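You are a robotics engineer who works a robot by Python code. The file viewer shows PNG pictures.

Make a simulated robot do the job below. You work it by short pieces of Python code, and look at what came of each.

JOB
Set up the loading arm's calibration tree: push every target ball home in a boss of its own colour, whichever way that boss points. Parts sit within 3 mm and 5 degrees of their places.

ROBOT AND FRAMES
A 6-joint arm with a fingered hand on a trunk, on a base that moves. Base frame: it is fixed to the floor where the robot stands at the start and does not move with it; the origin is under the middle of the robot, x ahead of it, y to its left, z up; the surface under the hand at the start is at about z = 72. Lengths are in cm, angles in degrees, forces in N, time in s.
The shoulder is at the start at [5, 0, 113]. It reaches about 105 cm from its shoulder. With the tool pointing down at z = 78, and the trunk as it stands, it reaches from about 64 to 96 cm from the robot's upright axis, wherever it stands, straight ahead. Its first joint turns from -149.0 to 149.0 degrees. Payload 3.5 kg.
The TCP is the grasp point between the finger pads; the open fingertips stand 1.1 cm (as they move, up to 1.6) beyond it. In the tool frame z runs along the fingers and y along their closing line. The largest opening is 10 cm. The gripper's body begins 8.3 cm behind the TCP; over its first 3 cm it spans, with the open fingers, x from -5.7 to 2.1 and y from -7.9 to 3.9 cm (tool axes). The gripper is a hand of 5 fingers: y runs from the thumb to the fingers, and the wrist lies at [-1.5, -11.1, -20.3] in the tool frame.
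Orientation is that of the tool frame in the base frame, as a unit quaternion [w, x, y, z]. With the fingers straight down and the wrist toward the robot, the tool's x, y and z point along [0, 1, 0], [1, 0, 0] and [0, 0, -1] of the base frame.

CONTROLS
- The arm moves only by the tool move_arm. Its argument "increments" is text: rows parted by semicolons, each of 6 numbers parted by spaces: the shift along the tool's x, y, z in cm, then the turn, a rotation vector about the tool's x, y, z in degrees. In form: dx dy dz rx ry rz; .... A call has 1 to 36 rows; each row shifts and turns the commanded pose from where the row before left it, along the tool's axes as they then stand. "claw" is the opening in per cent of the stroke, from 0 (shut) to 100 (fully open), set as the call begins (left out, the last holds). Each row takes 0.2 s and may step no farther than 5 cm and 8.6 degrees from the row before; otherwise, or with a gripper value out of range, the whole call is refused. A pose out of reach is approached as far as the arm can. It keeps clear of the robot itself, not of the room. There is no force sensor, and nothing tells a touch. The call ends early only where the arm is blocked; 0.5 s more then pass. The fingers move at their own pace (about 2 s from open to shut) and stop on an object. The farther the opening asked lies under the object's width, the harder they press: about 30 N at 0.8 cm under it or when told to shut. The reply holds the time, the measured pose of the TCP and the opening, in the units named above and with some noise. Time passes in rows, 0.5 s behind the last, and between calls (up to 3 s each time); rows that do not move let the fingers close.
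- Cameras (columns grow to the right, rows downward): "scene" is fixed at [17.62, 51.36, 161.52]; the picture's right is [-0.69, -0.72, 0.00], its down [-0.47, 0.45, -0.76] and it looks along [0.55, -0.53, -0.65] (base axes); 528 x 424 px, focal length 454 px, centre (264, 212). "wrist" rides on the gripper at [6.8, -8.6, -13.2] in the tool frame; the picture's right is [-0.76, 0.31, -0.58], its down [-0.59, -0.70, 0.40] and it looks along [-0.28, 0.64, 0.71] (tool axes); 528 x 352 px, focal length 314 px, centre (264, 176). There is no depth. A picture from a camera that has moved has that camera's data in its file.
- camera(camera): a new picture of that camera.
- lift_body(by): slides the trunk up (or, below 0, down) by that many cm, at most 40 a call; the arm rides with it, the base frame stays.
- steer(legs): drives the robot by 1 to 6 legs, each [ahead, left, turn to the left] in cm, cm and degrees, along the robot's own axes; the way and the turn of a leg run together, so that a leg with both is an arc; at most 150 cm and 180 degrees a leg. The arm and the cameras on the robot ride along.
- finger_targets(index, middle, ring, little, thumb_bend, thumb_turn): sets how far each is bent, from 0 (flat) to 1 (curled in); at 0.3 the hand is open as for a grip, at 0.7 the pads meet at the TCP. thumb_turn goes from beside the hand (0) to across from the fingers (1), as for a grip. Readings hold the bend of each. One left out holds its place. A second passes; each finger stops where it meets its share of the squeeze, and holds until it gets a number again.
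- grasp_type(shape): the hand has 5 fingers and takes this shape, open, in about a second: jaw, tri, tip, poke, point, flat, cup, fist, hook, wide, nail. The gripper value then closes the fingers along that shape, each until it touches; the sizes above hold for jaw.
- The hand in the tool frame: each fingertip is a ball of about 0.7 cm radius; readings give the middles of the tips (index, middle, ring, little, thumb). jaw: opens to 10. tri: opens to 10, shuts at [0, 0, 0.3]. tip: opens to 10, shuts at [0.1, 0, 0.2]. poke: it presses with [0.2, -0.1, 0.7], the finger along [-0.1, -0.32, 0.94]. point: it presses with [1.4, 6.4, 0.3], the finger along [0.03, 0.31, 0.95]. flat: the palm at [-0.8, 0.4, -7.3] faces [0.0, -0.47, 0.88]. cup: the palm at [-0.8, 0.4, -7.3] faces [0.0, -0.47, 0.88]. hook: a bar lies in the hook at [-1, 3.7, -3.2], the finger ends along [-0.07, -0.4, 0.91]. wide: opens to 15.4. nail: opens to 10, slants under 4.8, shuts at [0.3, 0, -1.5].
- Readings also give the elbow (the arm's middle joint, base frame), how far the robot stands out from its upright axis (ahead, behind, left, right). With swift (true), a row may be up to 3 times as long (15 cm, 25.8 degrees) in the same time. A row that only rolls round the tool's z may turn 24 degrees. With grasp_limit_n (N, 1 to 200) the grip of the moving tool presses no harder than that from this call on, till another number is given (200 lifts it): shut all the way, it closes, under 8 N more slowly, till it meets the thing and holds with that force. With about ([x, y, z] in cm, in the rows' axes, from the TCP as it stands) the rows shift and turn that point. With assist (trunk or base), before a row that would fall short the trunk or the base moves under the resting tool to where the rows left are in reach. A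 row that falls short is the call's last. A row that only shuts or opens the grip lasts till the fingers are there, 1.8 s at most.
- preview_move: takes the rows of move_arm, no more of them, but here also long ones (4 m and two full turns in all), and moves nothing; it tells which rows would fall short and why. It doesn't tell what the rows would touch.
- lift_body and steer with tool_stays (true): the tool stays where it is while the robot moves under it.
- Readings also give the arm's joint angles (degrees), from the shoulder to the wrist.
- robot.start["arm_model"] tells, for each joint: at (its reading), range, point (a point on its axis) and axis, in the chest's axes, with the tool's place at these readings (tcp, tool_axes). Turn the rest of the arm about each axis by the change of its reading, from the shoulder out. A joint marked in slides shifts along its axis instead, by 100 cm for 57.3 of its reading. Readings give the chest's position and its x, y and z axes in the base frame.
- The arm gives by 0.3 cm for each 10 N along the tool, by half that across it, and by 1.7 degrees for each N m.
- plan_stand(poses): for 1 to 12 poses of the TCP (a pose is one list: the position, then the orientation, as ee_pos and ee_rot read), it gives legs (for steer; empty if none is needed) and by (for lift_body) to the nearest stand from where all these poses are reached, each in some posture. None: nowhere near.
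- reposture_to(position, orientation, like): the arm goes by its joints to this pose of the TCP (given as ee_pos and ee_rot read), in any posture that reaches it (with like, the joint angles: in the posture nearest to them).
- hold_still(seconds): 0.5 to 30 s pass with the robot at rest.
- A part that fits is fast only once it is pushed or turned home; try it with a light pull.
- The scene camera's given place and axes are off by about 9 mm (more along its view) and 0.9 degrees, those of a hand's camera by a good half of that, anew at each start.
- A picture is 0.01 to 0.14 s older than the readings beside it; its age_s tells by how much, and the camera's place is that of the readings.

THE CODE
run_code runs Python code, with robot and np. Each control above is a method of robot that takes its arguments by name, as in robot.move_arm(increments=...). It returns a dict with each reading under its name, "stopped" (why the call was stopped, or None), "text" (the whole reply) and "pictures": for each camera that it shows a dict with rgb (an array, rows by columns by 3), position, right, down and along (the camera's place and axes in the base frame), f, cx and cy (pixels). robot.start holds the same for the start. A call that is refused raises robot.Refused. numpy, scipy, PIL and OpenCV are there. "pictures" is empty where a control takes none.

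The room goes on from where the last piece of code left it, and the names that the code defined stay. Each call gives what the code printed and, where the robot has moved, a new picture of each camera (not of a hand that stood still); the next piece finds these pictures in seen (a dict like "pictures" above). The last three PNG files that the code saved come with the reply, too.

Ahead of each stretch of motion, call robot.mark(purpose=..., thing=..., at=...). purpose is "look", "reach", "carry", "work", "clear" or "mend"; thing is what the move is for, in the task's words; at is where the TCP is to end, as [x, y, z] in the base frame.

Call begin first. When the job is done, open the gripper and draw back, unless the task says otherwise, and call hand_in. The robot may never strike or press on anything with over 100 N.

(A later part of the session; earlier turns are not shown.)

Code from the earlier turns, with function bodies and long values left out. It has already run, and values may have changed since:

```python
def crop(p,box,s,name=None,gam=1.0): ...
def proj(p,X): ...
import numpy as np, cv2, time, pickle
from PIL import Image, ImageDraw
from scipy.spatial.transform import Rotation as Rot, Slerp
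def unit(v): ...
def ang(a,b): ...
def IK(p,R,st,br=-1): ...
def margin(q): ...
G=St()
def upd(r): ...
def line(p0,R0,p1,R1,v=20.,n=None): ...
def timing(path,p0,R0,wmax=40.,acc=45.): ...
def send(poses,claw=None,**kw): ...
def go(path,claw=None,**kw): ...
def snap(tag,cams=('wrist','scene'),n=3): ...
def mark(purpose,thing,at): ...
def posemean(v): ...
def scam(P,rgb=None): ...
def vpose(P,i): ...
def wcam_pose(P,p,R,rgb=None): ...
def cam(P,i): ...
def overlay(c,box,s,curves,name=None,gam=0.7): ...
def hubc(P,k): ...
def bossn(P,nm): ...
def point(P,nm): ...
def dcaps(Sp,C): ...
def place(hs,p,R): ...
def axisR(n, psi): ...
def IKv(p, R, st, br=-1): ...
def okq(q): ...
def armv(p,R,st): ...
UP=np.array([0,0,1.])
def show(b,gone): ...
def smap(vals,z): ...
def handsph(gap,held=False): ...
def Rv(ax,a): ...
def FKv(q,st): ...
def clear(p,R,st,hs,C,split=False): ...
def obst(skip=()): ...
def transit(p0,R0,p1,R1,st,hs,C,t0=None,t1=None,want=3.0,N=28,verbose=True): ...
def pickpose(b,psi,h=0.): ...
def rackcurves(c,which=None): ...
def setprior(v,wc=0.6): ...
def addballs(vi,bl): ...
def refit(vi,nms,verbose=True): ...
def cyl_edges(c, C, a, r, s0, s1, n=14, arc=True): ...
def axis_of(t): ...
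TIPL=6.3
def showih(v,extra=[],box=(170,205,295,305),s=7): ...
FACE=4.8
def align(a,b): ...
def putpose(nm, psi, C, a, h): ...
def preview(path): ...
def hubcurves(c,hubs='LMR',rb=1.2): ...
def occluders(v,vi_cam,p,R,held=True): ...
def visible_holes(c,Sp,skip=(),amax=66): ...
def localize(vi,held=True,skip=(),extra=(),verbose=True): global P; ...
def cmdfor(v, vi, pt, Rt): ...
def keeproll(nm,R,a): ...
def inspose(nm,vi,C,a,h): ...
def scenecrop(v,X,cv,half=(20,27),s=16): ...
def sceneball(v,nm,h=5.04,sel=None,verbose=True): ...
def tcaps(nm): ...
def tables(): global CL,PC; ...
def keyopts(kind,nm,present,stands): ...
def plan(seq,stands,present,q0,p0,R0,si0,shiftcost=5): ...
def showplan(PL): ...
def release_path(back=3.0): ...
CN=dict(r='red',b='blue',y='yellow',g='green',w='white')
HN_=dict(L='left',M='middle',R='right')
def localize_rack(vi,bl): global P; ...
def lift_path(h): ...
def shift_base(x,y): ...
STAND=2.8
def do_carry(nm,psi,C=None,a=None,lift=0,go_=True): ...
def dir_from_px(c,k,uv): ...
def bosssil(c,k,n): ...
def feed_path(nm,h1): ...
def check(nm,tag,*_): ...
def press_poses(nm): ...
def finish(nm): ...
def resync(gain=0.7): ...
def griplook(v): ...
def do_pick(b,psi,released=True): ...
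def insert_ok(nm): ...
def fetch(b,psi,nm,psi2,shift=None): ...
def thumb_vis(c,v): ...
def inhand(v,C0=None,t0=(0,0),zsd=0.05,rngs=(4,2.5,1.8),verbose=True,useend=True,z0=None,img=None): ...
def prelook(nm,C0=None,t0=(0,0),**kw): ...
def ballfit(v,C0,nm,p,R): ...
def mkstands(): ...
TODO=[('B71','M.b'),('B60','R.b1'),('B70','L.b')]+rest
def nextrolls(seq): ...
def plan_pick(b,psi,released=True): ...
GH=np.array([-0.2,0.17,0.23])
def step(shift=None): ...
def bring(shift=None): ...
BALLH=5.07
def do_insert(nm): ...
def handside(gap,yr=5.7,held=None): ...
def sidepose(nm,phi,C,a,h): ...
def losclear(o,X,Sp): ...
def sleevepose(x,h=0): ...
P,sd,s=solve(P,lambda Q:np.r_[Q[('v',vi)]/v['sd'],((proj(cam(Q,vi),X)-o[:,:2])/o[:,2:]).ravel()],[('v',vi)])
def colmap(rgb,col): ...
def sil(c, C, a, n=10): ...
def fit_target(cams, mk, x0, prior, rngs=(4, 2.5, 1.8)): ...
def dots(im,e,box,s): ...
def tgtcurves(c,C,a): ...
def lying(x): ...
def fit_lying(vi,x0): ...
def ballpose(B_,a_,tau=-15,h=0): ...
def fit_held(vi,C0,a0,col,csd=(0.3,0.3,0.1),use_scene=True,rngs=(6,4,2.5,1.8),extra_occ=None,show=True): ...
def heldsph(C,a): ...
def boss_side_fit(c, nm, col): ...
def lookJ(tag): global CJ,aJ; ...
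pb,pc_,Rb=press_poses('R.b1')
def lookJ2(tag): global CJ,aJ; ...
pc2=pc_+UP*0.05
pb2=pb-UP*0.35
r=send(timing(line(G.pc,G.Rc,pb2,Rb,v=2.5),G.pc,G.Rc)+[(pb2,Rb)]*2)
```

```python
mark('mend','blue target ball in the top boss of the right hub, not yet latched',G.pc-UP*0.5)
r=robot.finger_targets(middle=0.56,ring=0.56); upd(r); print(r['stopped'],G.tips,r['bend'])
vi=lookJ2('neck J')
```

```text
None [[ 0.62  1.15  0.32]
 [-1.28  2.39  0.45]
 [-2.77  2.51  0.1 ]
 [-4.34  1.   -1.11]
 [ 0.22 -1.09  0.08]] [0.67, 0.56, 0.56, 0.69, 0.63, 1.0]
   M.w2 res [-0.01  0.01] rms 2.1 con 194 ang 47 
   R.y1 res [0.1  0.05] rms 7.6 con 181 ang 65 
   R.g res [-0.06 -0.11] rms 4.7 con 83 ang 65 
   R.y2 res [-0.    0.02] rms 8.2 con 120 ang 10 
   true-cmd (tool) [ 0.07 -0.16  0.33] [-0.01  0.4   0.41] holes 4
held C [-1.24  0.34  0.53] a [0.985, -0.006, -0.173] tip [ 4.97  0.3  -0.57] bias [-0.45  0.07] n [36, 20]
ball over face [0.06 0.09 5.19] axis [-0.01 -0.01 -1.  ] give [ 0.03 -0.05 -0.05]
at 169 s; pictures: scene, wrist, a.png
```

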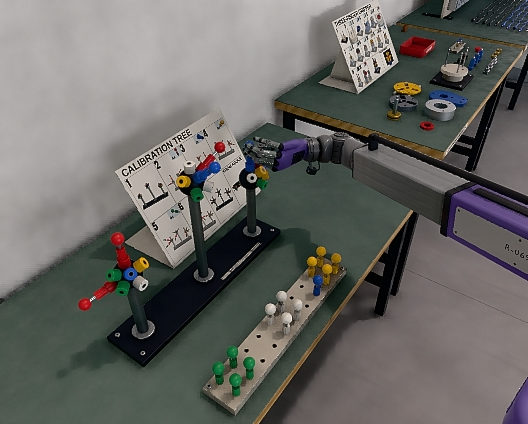

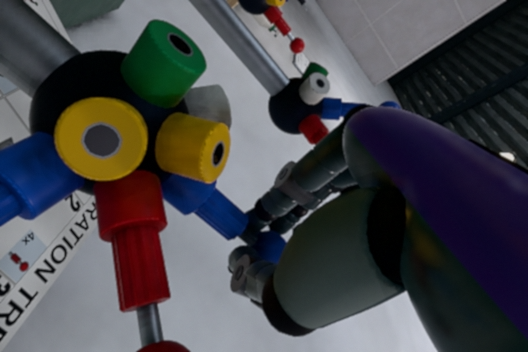

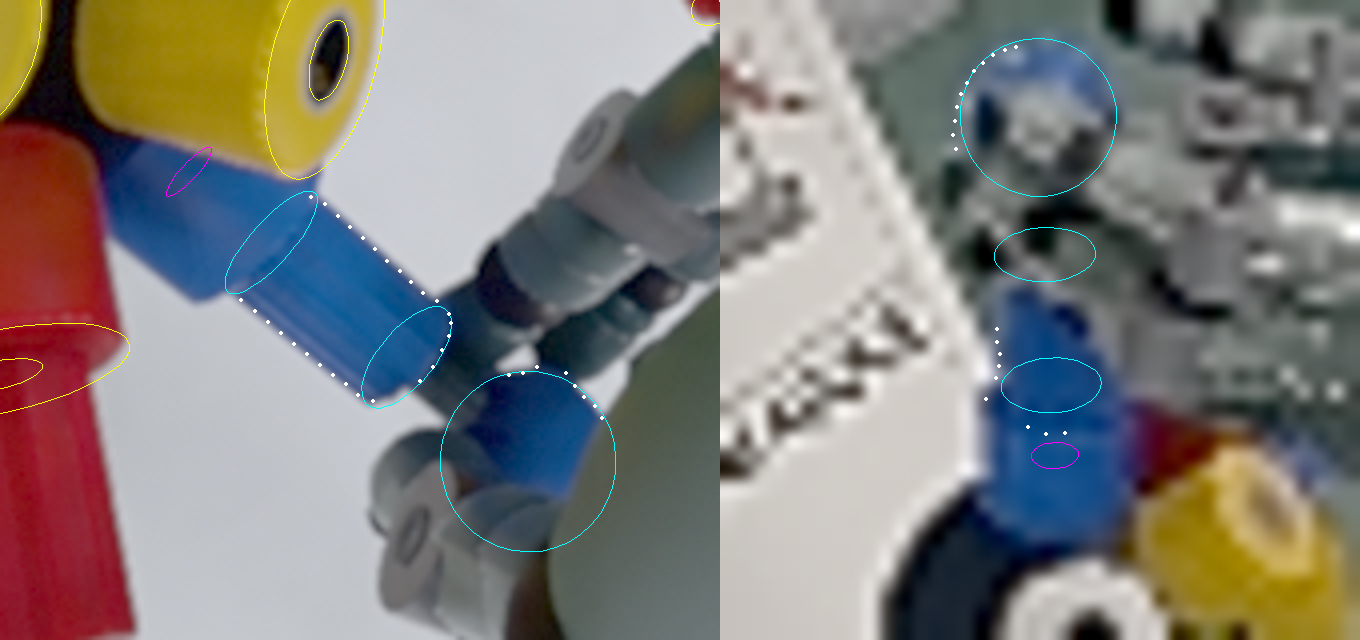

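```python
p0=G.pc.copy(); pb3=p0-UP*0.55
r=send([((p0+pb3)/2,Rb),(pb3,Rb),(pb3,Rb)]); print(r['stopped'],G.tips)
vi=lookJ2('neck press')
```

```text
rows 3 t 169.2 pos [ 90.34 -14.28 101.51] err(tool) [-0.29 -0.25  0.34] rot [-0.12  0.26  0.33] gap 0.74 q [ 14.4  79.6  15.1  99.8 -79.3 162.1]  
None [[ 0.45  1.06  0.3 ]
 [-1.23  2.24  0.48]
 [-2.77  2.51  0.1 ]
 [-4.34  1.   -1.11]
 [ 0.04 -1.14  0.07]]
   M.w2 res [-0.    0.01] rms 2.5 con 197 ang 47 
   R.g res [ 0.03 -0.06] rms 5.0 con 84 ang 65 
   R.y2 res [0.   0.01] rms 8.1 con 115 ang 10 
   true-cmd (tool) [-0.23 -0.14  0.37] [-0.05  0.22  0.48] holes 3
held C [-1.37  0.28  0.49] a [0.987, -0.001, -0.161] tip [ 4.85  0.28 -0.52] bias [-0.5   0.13] n [36, 20]
ball over face [0.02 0.03 5.07] axis [ 0.  0. -1.] give [ 0.01 -0.03  0.25]
at 169 s; pictures: scene, wrist, a.png
```

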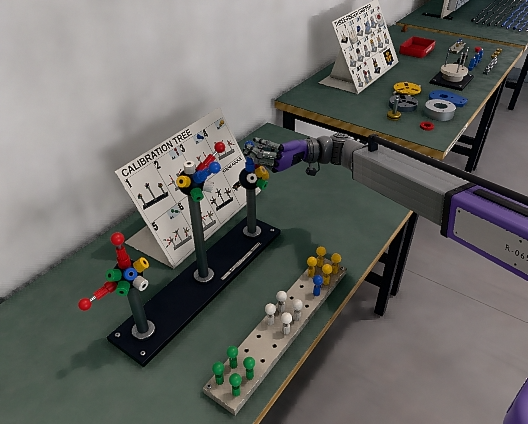

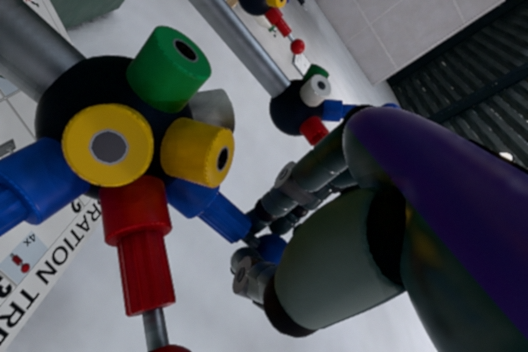

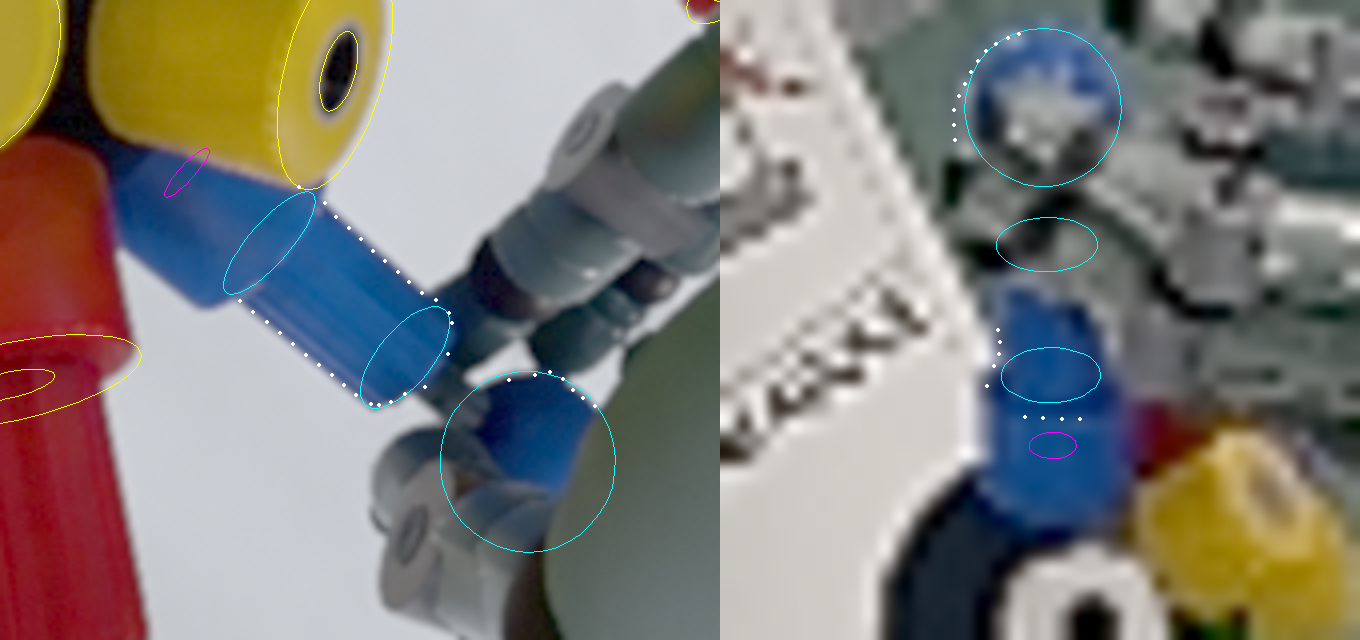

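```python
pb4=pb3-UP*0.3; pu=p0+UP*0.45
r=send([(pb4,Rb)]*3+[((pb4*2+pu)/3,Rb),((pb4+pu*2)/3,Rb),(pu,Rb)]); print(r['stopped'],G.tips)
vi=lookJ2('neck pull')
```

```text
rows 6 t 170.9 pos [ 90.33 -14.2  102.22] err(tool) [ 0.   -0.17  0.32] rot [0.06 0.22 0.47] gap 0.82 q [ 14.5  80.3  14.9  99.5 -79.1 162.9]  
None [[ 0.61  1.18  0.31]
 [-1.23  2.24  0.48]
 [-2.77  2.51  0.1 ]
 [-4.34  1.   -1.11]
 [-0.02 -1.02  0.1 ]]
   M.w2 res [-0.01 -0.01] rms 2.5 con 202 ang 47 
   R.y1 res [0.06 0.11] rms 8.0 con 217 ang 63 
   R.g res [0.03 0.05] rms 5.4 con 91 ang 65 
   R.y2 res [-0.01 -0.04] rms 9.7 con 142 ang 11 
   true-cmd (tool) [-0.07 -0.19  0.29] [-0.01  0.3   0.36] holes 4
held C [-0.6   0.4   0.58] a [0.979, -0.024, -0.203] tip [ 5.57  0.25 -0.7 ] bias [-0.42  0.21] n [29, 24]
ball over face [0.13 0.17 5.15] axis [-0.03 -0.04 -1.  ] give [-0.02 -0.09  0.07]
at 171 s; pictures: scene, wrist, a.png
```

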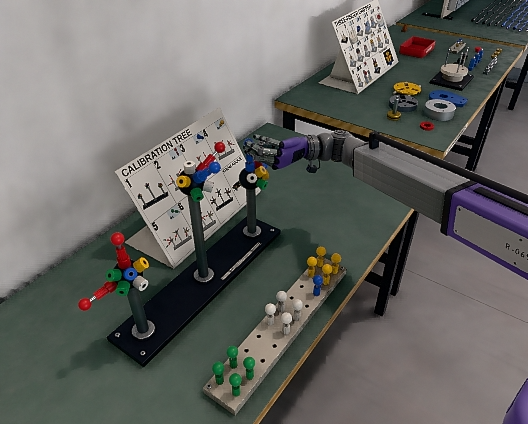

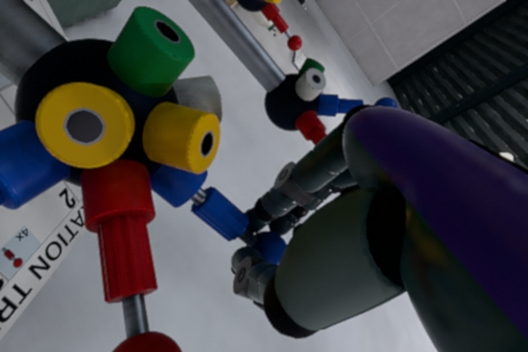

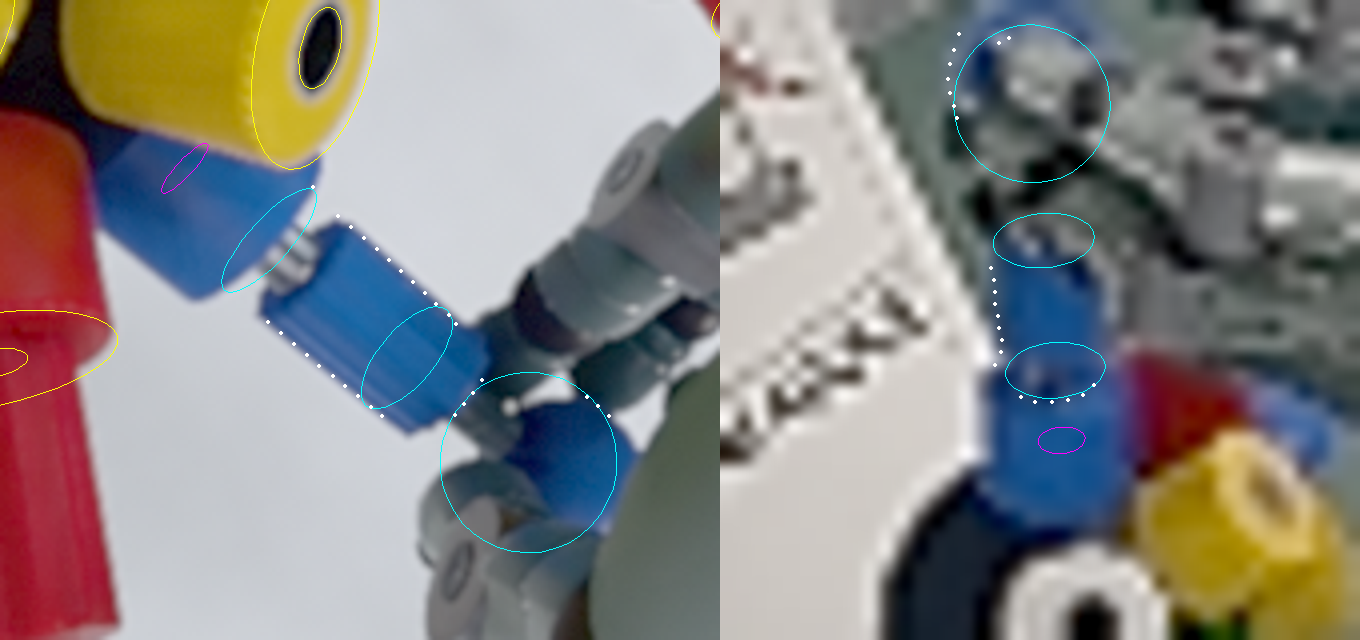

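```python
p,R=vpose(P,vi)
CJ,aJ=fit_held(vi,np.array([-1.3,0.3,0.5]),R.T@-UP,'b',csd=(0.3,0.3,0.3),rngs=(5,2.5,1.8))
print('ball over face',p+R@CJ-hubc(P,'R')-UP*FACE,'axis',R@aJ, G.pc-p0)
for i in range(56,len(G.views)):
    v=G.views[i]; print(i,v['tag'],[k for k in v if k not in('wrist','scene')] if i==56 else '')
```

```text
held C [-1.3   0.39  0.68] a [0.981, -0.015, -0.192] tip [ 4.89  0.29 -0.52] bias [-0.45 -0.04] n [42, 26]
ball over face [0.12 0.16 5.85] axis [-0.02 -0.03 -1.  ] [-0.    0.    0.45]
56 pre J ['tag', 'pm', 'Rm', 'pc', 'Rc', 'tips', 'q', 'st', 'gap', 'prior', 'sd']
57 pre2 J 
58 feed J 
59 press J 
60 pull J 
61 press J2 
62 neck J 
63 neck press 
64 neck pull
at 171 s; pictures: a.png
```

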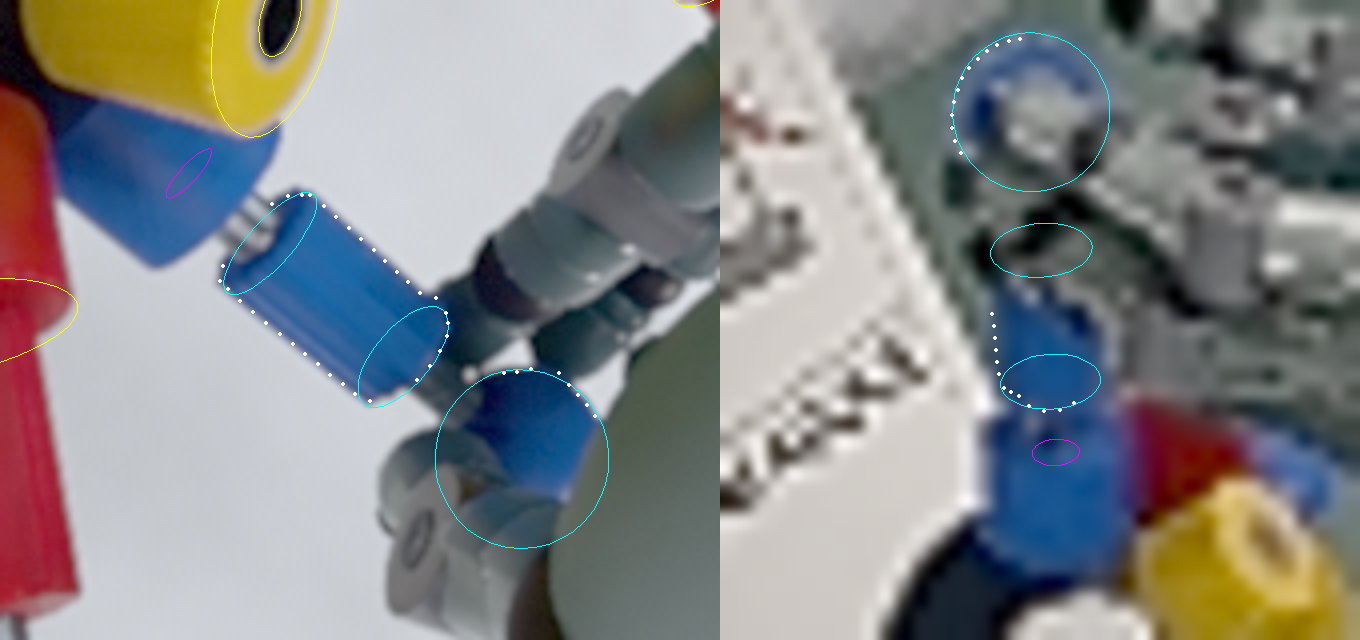

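```python
pb4=p0-UP*0.88; pu2=p0-UP*0.11
r=send(timing(line(G.pc,G.Rc,pb4,Rb,v=2.5),G.pc,G.Rc)+[(pb4,Rb)]*2+[((pb4+pu2)/2-UP*0.0,Rb),(pu2-UP*0.12,Rb),(pu2,Rb)]); print(r['stopped'],G.tips)
vi=lookJ2('neck pull2'); p,R=vpose(P,vi)
CJ,aJ=fit_held(vi,np.array([-1.25,0.3,0.5]),R.T@-UP,'b',csd=(0.3,0.3,0.3),rngs=(5,2.5,1.8))
print('ball over face',p+R@CJ-hubc(P,'R')-UP*FACE,'axis',R@aJ)
```

```text
rows 9 t 173.3 pos [ 90.19 -14.31 101.65] err(tool) [-0.02 -0.21  0.15] rot [0.04 0.41 0.35] gap 0.78 q [ 14.5  79.9  15.   99.5 -79.2 162.5]  
None [[ 0.52  1.31  0.28]
 [-1.23  2.24  0.48]
 [-2.77  2.51  0.1 ]
 [-4.34  1.   -1.11]
 [ 0.14 -0.98 -0.04]]
   M.w2 res [-0.01  0.01] rms 2.5 con 212 ang 46 
   R.y1 res [0.06 0.11] rms 8.3 con 195 ang 65 
   R.g res [-0.06 -0.09] rms 4.9 con 85 ang 65 
   R.y2 res [-0.   -0.01] rms 8.1 con 117 ang 10 
   true-cmd (tool) [-0.   -0.22  0.26] [0.   0.42 0.4 ] holes 4
held C [-1.26  0.37  0.6 ] a [0.985, -0.003, -0.172] tip [ 4.94  0.35 -0.49] bias [-0.51  0.12] n [37, 21]
ball over face [0.06 0.07 5.18] axis [-0.01 -0.01 -1.  ] give [-0.02 -0.13  0.01]
held C [-1.27  0.37  0.6 ] a [0.985, -0.002, -0.172] tip [ 4.94  0.35 -0.49] bias [-0.51  0.12] n [37, 21]
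ball over face [0.06 0.06 5.18] axis [-0.01 -0.01 -1.  ]
at 173 s; pictures: scene, wrist, a.png
```

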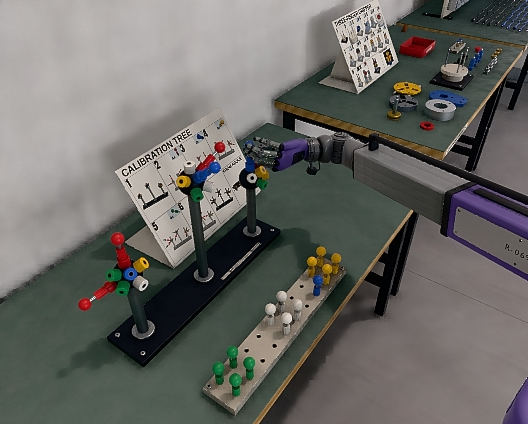

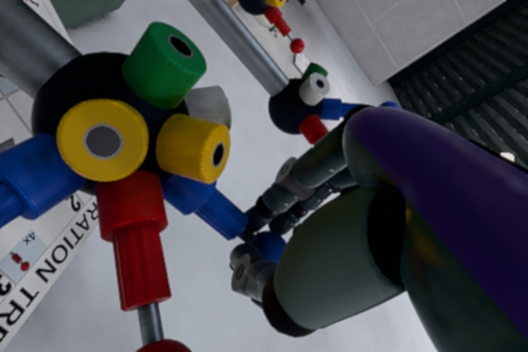

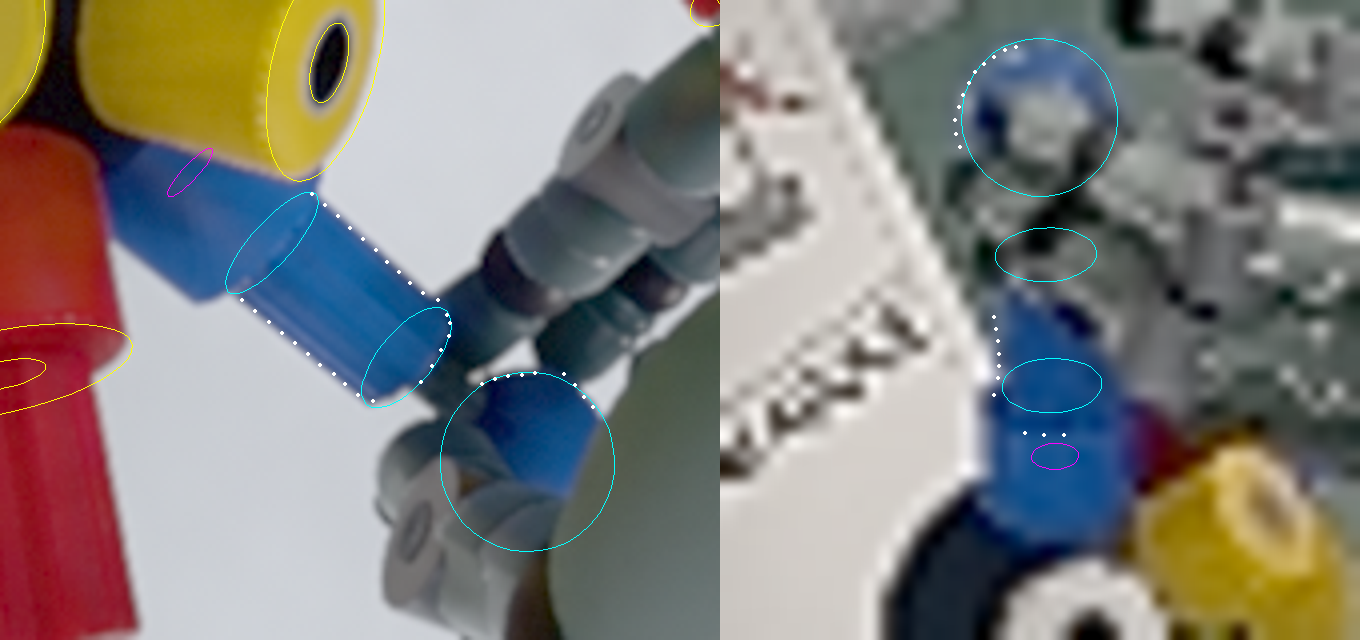

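```python
def fit_home(vi,nm,col,h0=5.1,show=False):
    v=G.views[vi]; p,R=vpose(P,vi); n=bossn(P,nm); F=hubc(P,nm[0])+n*FACE
    e1=unit(np.cross(n,[0.1,1,0.3])); e2=np.cross(n,e1)
    def mk(x): 
        a=unit(-n+e1*x[1]+e2*x[2]); return F+n*0.0-a*x[0]+e1*x[3]+e2*x[4],a
    hs=place(handsph(1.7,False)[:-9],p,R)
    c=wcam_pose(P,p,R,colmap(v['wrist']['rgb'],col)); 
    x,E,b=fit_target([(c,None,1)],mk,np.r_[h0,0,0,0,0],lambda x:np.r_[(x[0]-h0)/0.5,x[1:3]/0.01,x[3:5]/0.05],rngs=(5,2.5,1.8))
    C,a=mk(x); c=cam(P,vi); u=proj(c,C+a*3.3).astype(int); box=(u[0]-100,u[1]-100,u[0]+100,u[1]+100)
    return x,b,len(E[0]),dots(overlay(c,box,4,tgtcurves(c,C,a)+bosssil(c,nm[0],n)[:1],gam=0.5),E[0],box,4)
for i in (56,57,58,60):
    try:
        x,b,k,im=fit_home(i,'R.r','r'); print(i,x,b,k)
        if i==56: im.save('a.png')
    except Exception as e: print(i,e)
ims=[]
for i in (59,62,63,65):
    c=cam(P,i); u=proj(c,hubc(P,'R')+UP*FACE).astype(int); ims.append(np.array(crop(c,(u[0]-30,u[1]-30,u[0]+30,u[1]+30),7,gam=0.55)))
Image.fromarray(np.concatenate(ims,1)).save('b.png')
c=cam(P,65); u=proj(c,hubc(P,'R')+bossn(P,'R.r')*FACE).astype(int); crop(c,(u[0]-55,u[1]-40,u[0]+55,u[1]+100),6,gam=0.5).save('c.png')
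```

```text
56 [5.13 0.   0.01 0.03 0.05] [0.9] 51
57 [ 5.03  0.01  0.01 -0.02 -0.03] [0.61] 56
58 [ 5.06  0.    0.   -0.03 -0.02] [0.52] 50
60 [ 5.07 -0.    0.   -0.01 -0.01] [0.49] 54
at 173 s; pictures: a.png, b.png, c.png
```

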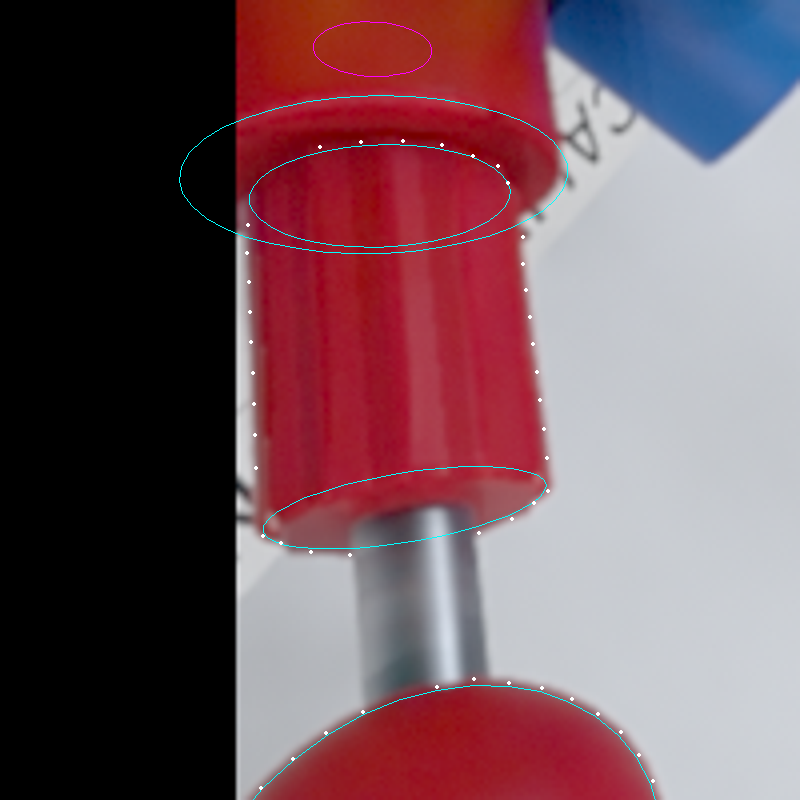

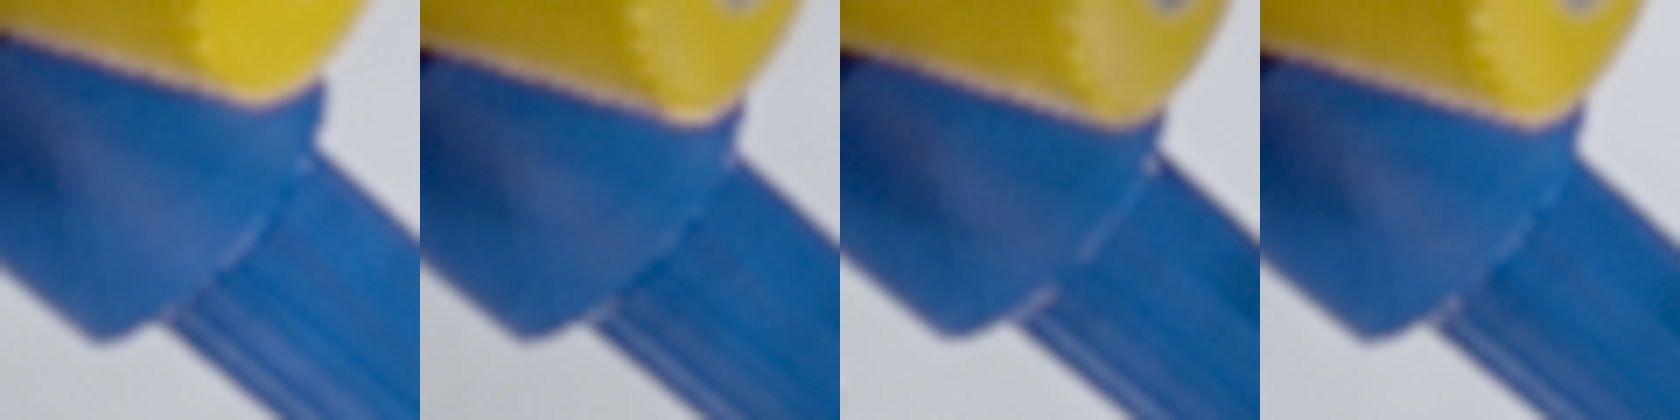

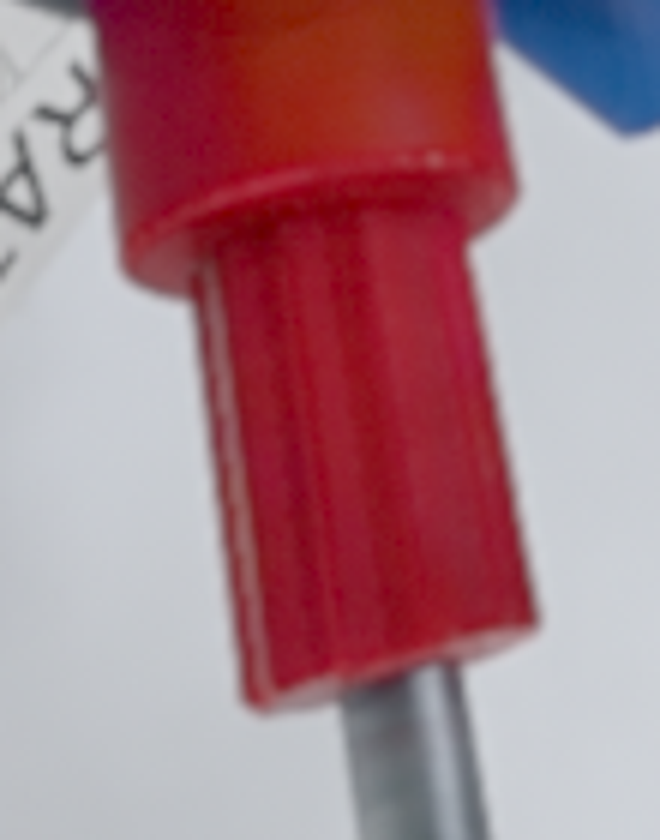

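```python
r=send([(p0+UP*0.03,Rb)]); print(r['stopped'],G.tips)
vi=lookJ2('neck pull3'); p,R=vpose(P,vi)
CJ,aJ=fit_held(vi,np.array([-1.25,0.3,0.5]),R.T@-UP,'b',csd=(0.3,0.3,0.3),rngs=(5,2.5,1.8))
print('ball over face',p+R@CJ-hubc(P,'R')-UP*FACE,'axis',R@aJ)
p,R=vpose(P,60); C_,a_=fit_held(60,np.array([-0.2,0.2,0.25]),R.T@-UP,'b',csd=(0.3,0.3,0.3),show=False); print('first pull:',p+R@C_-hubc(P,'R')-UP*FACE)
```

```text
rows 1 t 173.8 pos [ 90.19 -14.21 101.83] err(tool) [-0.05 -0.12  0.2 ] rot [0.04 0.41 0.35] gap 0.92 q [ 14.5  80.   14.9  99.5 -79.1 162.5]  
None [[ 0.52  1.31  0.28]
 [-1.23  2.24  0.48]
 [-2.77  2.51  0.1 ]
 [-4.34  1.   -1.11]
 [ 0.03 -1.08  0.1 ]]
   M.w2 res [-0.02 -0.01] rms 2.4 con 200 ang 46 
   R.y1 res [0.04 0.1 ] rms 7.6 con 197 ang 65 
   R.g res [-0.04 -0.03] rms 4.8 con 81 ang 65 
   R.y2 res [ 0.02 -0.01] rms 8.2 con 115 ang 11 
   true-cmd (tool) [ 0.03 -0.17  0.27] [-0.    0.42  0.39] holes 4
held C [-1.14  0.33  0.59] a [0.983, -0.007, -0.184] tip [ 5.05  0.29 -0.57] bias [-0.48  0.19] n [35, 21]
ball over face [0.08 0.09 5.17] axis [-0.02 -0.02 -1.  ] give [-0.02 -0.08 -0.02]
held C [-1.16  0.35  0.62] a [0.983, -0.006, -0.182] tip [ 5.04  0.31 -0.53] bias [-0.43  0.04] n [35, 20]
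ball over face [0.1  0.12 5.19] axis [-0.02 -0.02 -1.  ]
held C [-0.2   0.2   0.29] a [0.989, 0.011, -0.15] tip [ 6.03  0.27 -0.65] bias [-0.37 -0.1 ] n [59, 23]
first pull: [-0.07 -0.07  5.7 ]
at 174 s; pictures: scene, wrist, a.png
```

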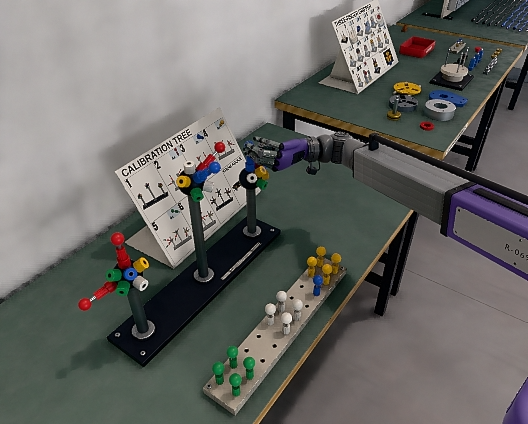

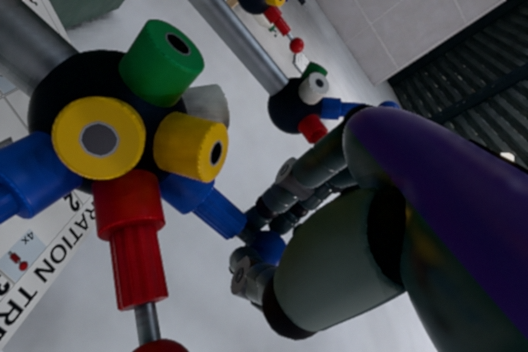

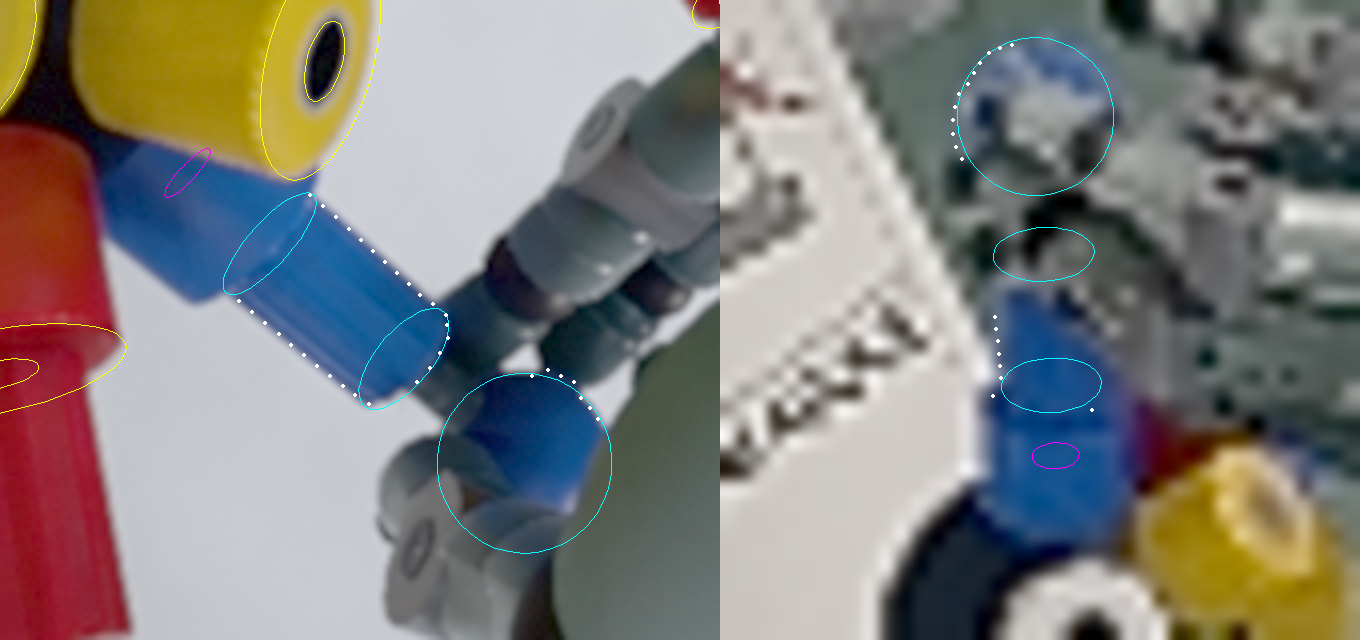

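```python
finish('R.b1'); TODO.pop(0); resync(1.0)
HPULL=BALLH+0.24-TIPL
def do_carry(nm,psi,C=None,a=None,lift=0,go_=True):
    C=GH if C is None else C; a=np.array([0,0,1.]) if a is None else a
    p1,R1=putpose(nm,psi,C,a,STAND); n=bossn(P,nm); pm=p1+n*1.2
    pre=[];p0=G.pc;t0=None
    if lift: pre=line(G.pc,G.Rc,G.pc+UP*1.8,G.Rc,v=6)+line(G.pc+UP*1.8,G.Rc,G.pc+UP*lift,G.Rc,v=14); p0=G.pc+UP*lift; t0=UP
    if margin(IK(pm,R1,G.stand)).min()<0.6: pm=p1+n*0.4
    path=pre+transit(p0,G.Rc,pm,R1,G.stand,handsph(2.0,True),obst(),t0,n)+line(pm,R1,p1,R1,v=3.5)
    ph,_=putpose(nm,psi,C,a,-1.9); print('q at standoff',IK(p1,R1,G.stand).round(1),'home',IK(ph,R1,G.stand).round(1))
    assert G.lastclear.min()>1.2 and G.lastmargin.min()>0.3 and margin(IK(ph,R1,G.stand)).min()>0.3
    if not go_: return path
    mark('carry',CN[nm[2]]+' target ball to a '+CN[nm[2]]+' boss of the '+HN_[nm[0]]+' hub',p1)
    r=go(path); assert not r['stopped']
    v=snap('pre '+nm); setprior(v); G.vpre=len(G.views)-1; G.nm=nm
    return v
def prelook(nm,C0=None,t0=(0,0),use='col',**kw):
    vi=G.vpre; v=G.views[vi]; col=nm[2]
    p,R=localize(vi,skip=[nm],extra=[nm]); F={}; ims=[]
    for key in (['rgb','col'] if col!='w' else ['rgb']):
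        img=None if key=='rgb' else colmap(v['wrist']['rgb'],col)
        C,a=inhand(v,C0=C0,t0=t0,img=img,**kw); F[key]=(C,a)
        c=cam(P,vi); box=(165,210,285,300); s=6
        im=overlay(c,box,s,hubcurves(c,nm[0])+tgtcurves(c,p+R@C,R@a),gam=0.55); dots(im,v['ihe'],box,s); ims.append(np.array(im))
    G.fits=F; C,a=G.ih=F.get(use,F['rgb'])
    print('   tips',v['tips'][[0,1,4]].tolist(),'tip-hole (tool)',R.T@(p+R@(C+a*TIPL)-hubc(P,nm[0])-bossn(P,nm)*FACE),'axis off %.1f'%ang(R@a,-bossn(P,nm)))
    cs=scam(P,v['scene']['rgb']); u=proj(cs,p+R@(C+a*4)).astype(int); bx=(u[0]-18,u[1]-27,u[0]+18,u[1]+27)
    ims.append(np.array(overlay(cs,bx,10,tgtcurves(cs,p+R@C,R@a),gam=0.6)))
    Image.fromarray(np.concatenate(ims,1)).save('a.png')
def do_feed(nm):
    C,a=G.ih; pa,Ra=inspose(nm,G.vpre,C,a,0.8); pb,Rb=inspose(nm,G.vpre,C,a,-0.55)
    assert np.linalg.norm(np.cross(pa-G.pc,G.Rc[:,2]))<1.2
    path=line(G.pc,G.Rc,pa,Ra,v=5)+line(pa,Ra,pb,Rb,v=2.5)
    assert min(margin(IK(x[0],x[1],G.stand)).min() for x in path)>0.2
    mark('work','push the '+CN[nm[2]]+' target ball home and try it',inspose(nm,G.vpre,C,a,BALLH-TIPL)[0])
    r=go(path); assert not r['stopped']
    v,h=check(nm,'feed'); print('ENTERED' if 5.5<h<6.0 else 'FEED DOUBT','%.2f'%h); return 5.5<h<6.0
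def do_press(nm):
    pb,pc_,Rb=press_poses(nm)
    poses=timing(line(G.pc,G.Rc,pb,Rb,v=3),G.pc,G.Rc)+[(pb,Rb)]*2+[((pb+pc_)/2,Rb),(pc_,Rb)]
    assert min(margin(IK(p,R,G.stand)).min() for p,R in poses)>0.2
    r=send(poses); assert not r['stopped']
    v,h=check(nm,'pull'); Image.open('a.png').crop((500,0,1675,500)).resize((822,350),Image.LANCZOS).save('b.png')
    ok=4.9<h<5.19; print('HOME' if ok else 'NOT SURE',nm,'height %.2f'%h); return ok
def step(shift=None,nxt=True):
    nm=TODO[0][1]; assert nm==G.nm
    if not do_feed(nm): return
    if not do_press(nm): return
    finish(nm); resync(); TODO.pop(0)
    if nxt: bring(shift)
ps=nextrolls(TODO[:4]); print(TODO[0],ps)
pre,path,p1=plan_pick('B70',ps[0])
```

```text
('B70', 'L.b') [np.int64(-50), np.int64(-90), np.int64(-50), np.int64(0), np.int64(-50), np.int64(-40), np.int64(-55), np.int64(-50)]
transit len 33 (direct 33) rot 252 (direct 110) clear [1.7 3.1 3.  3.6 5.1 5.6 3.9 4.6 4.7 5.  4.4 4.  3.2 2.1] min 1.7 margin [129.7  36.9   2.1  64.4   2.   10.3] bend max -67
pick B70 q [  5.9  75.7   3.2  37.6 -64.5 -79.6] clear at rack 1.02
at 174 s; pictures: none, as the robot has not moved
```

```python
fetch('B70',ps[0],'L.b',ps[1])
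```

```text
transit len 33 (direct 33) rot 252 (direct 110) clear [1.7 3.1 3.  3.6 5.1 5.6 3.9 4.6 4.7 5.  4.4 4.  3.2 2.1] min 1.7 margin [129.7  36.9   2.1  64.4   2.   10.3] bend max -67
pick B70 q [  5.9  75.7   3.2  37.6 -64.5 -79.6] clear at rack 1.02
rows 1 t 175.4 pos [ 90.19 -14.14 101.87] err(tool) [-0.1   0.06 -0.1 ] rot [0.05 0.29 0.14] gap 3.58 q [ 14.4  80.   15.   99.5 -79.1 162.5]  
rows 36 t 183.1 pos [61.69 -9.38 80.47] err(tool) [ 0.16 -0.05 -0.13] rot [ 0.22 -0.06  0.1 ] gap 3.56 q [  5.8  76.8   2.9  37.2 -65.3 -78.7]  
rows 1 t 183.7 pos [61.76 -9.52 79.72] err(tool) [ 0.03 -0.13 -0.23] rot [ 0.22 -0.06  0.1 ] gap 3.56 q [  5.8  76.    3.   37.5 -64.6 -79.4]  
ball in open hand [-0.11  0.3   0.35] med 0.12 n 37 by readings [-0.11  0.24  0.35]
rows 1 t 185.1 pos [61.74 -9.5  79.73] err(tool) [ 0.05 -0.13 -0.24] rot [ 0.11 -0.03  0.1 ] gap 1.63 q [  5.8  76.    3.   37.5 -64.6 -79.4]  
tips [[0.51, 1.46, 0.39], [-1.14, 1.62, 0.29], [-0.05, -1.58, 0.17]]
in hand C [-0.28  0.09  0.23] tilt deg [1.78 0.76] tip [-0.08  0.17  6.53] bias 0.03 med 0.19 n 25/37
grip ok
transit len 46 (direct 45) rot 58 (direct 58) clear [ 1.7  3.3  5.   3.3  3.5  6.1  8.3 11.4 11.9 10.2  7.3  5.6  4.2  3.4] min 1.7 margin [112.3  40.9   3.9 127.2  47.5  94.2] bend max -47
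q at standoff [-34.   95.4   8.9   6.5 -45.8 -78.7] home [-31.9  92.5  10.2   9.1 -43.2 -82.2]
rows 17 t 189.4 pos [ 72.55  28.93 102.16] err(tool) [ 0.14 -0.09  0.17] rot [ 0.13  0.01 -0.01] gap 1.38 q [-34.   95.5   8.8   6.3 -45.9 -78.5]  
   L.y res [0.02 0.  ] rms 5.1 con 239 ang 42 
   L.w res [0.01 0.01] rms 4.5 con 285 ang 42 
   L.b res [ 0.01 -0.03] rms 3.4 con 169 ang 25 
   true-cmd (tool) [ 0.1  -0.16  0.11] [0.1  0.06 0.  ] holes 3
in hand C [0.06 0.22 0.23] tilt deg [-1.56  2.41] tip [-0.11  0.49  6.52] bias 0.85 med 0.32 n 3/23
in hand C [-0.02  0.53  0.23] tilt deg [-0.64 -3.04] tip [-0.1   0.2   6.52] bias 0.00 med 0.26 n 0/13
   tips [[0.63, 1.34, 0.31], [-1.04, 1.24, 0.48], [0.03, -1.41, 0.26]] tip-hole (tool) [ 0.21 -0.15 -2.7 ] axis off 3.2
at 191 s; pictures: scene, wrist, a.png
```

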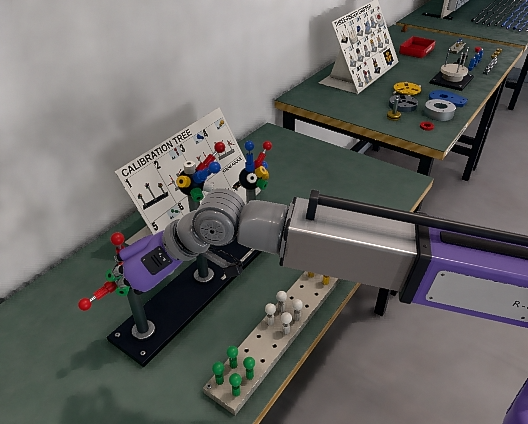

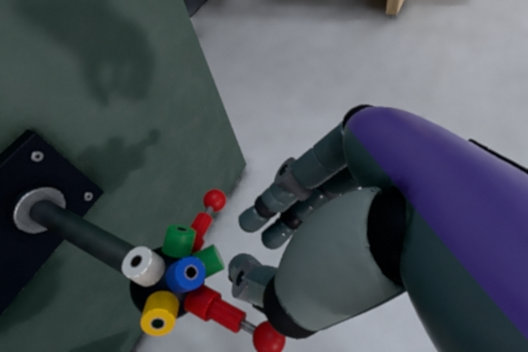

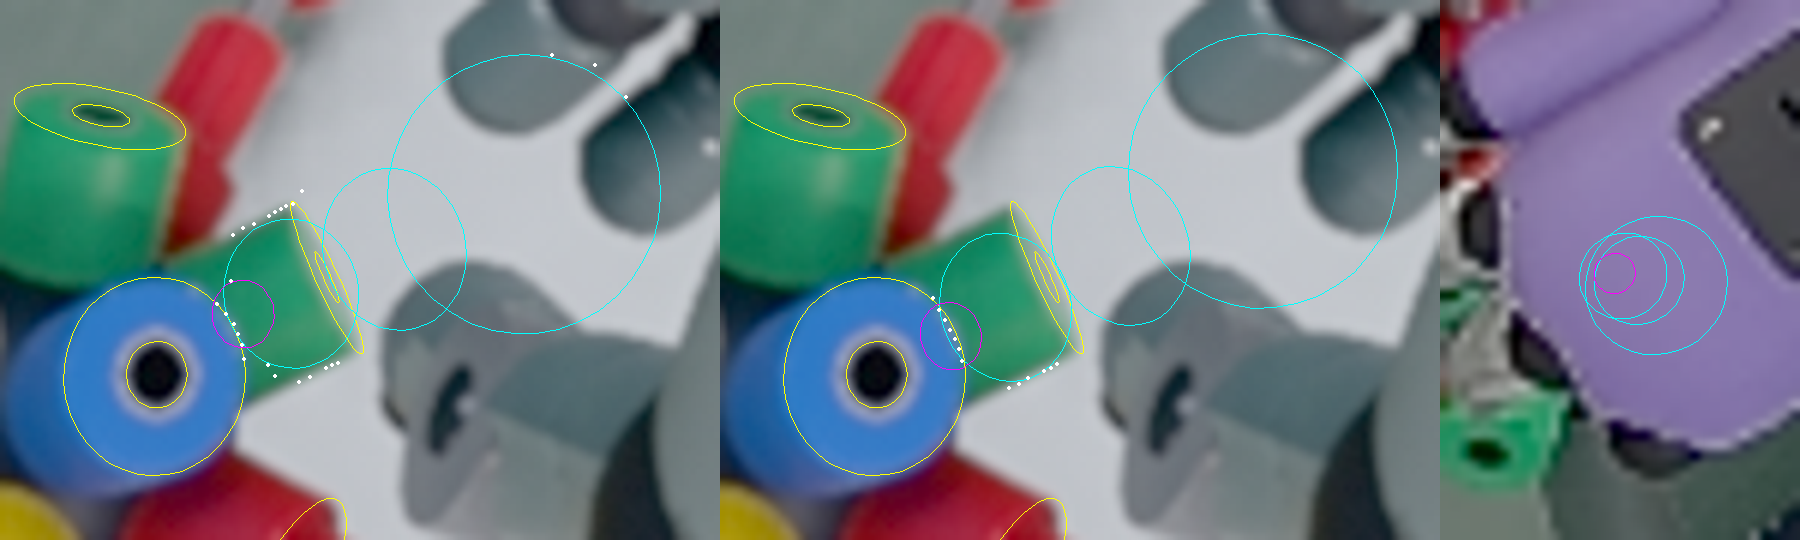

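```python
v=snap('lost',n=4); cs=scam(P,v['scene']['rgb'])
Image.fromarray(np.clip(v['scene']['rgb'],0,255).astype(np.uint8)).resize((1584,1272),Image.LANCZOS).save('a.png')
vg=[x for x in G.views if x['tag']=='grip B70'][0]
i1=np.array(showih(vg,s=6)); c=scam(P,vg['scene']['rgb']); u=proj(c,point(P,'B70')).astype(int); i2=np.array(crop(c,(u[0]-30,u[1]-30,u[0]+30,u[1]+30),10))
Image.fromarray(np.concatenate([i1,i2],1)).save('b.png'); print(u)
Image.fromarray(np.clip(v['wrist']['rgb'],0,255).astype(np.uint8)).resize((1584,1056),Image.LANCZOS).save('c.png')
```

```text
[317 280]
at 191 s; pictures: a.png, b.png, c.png
```

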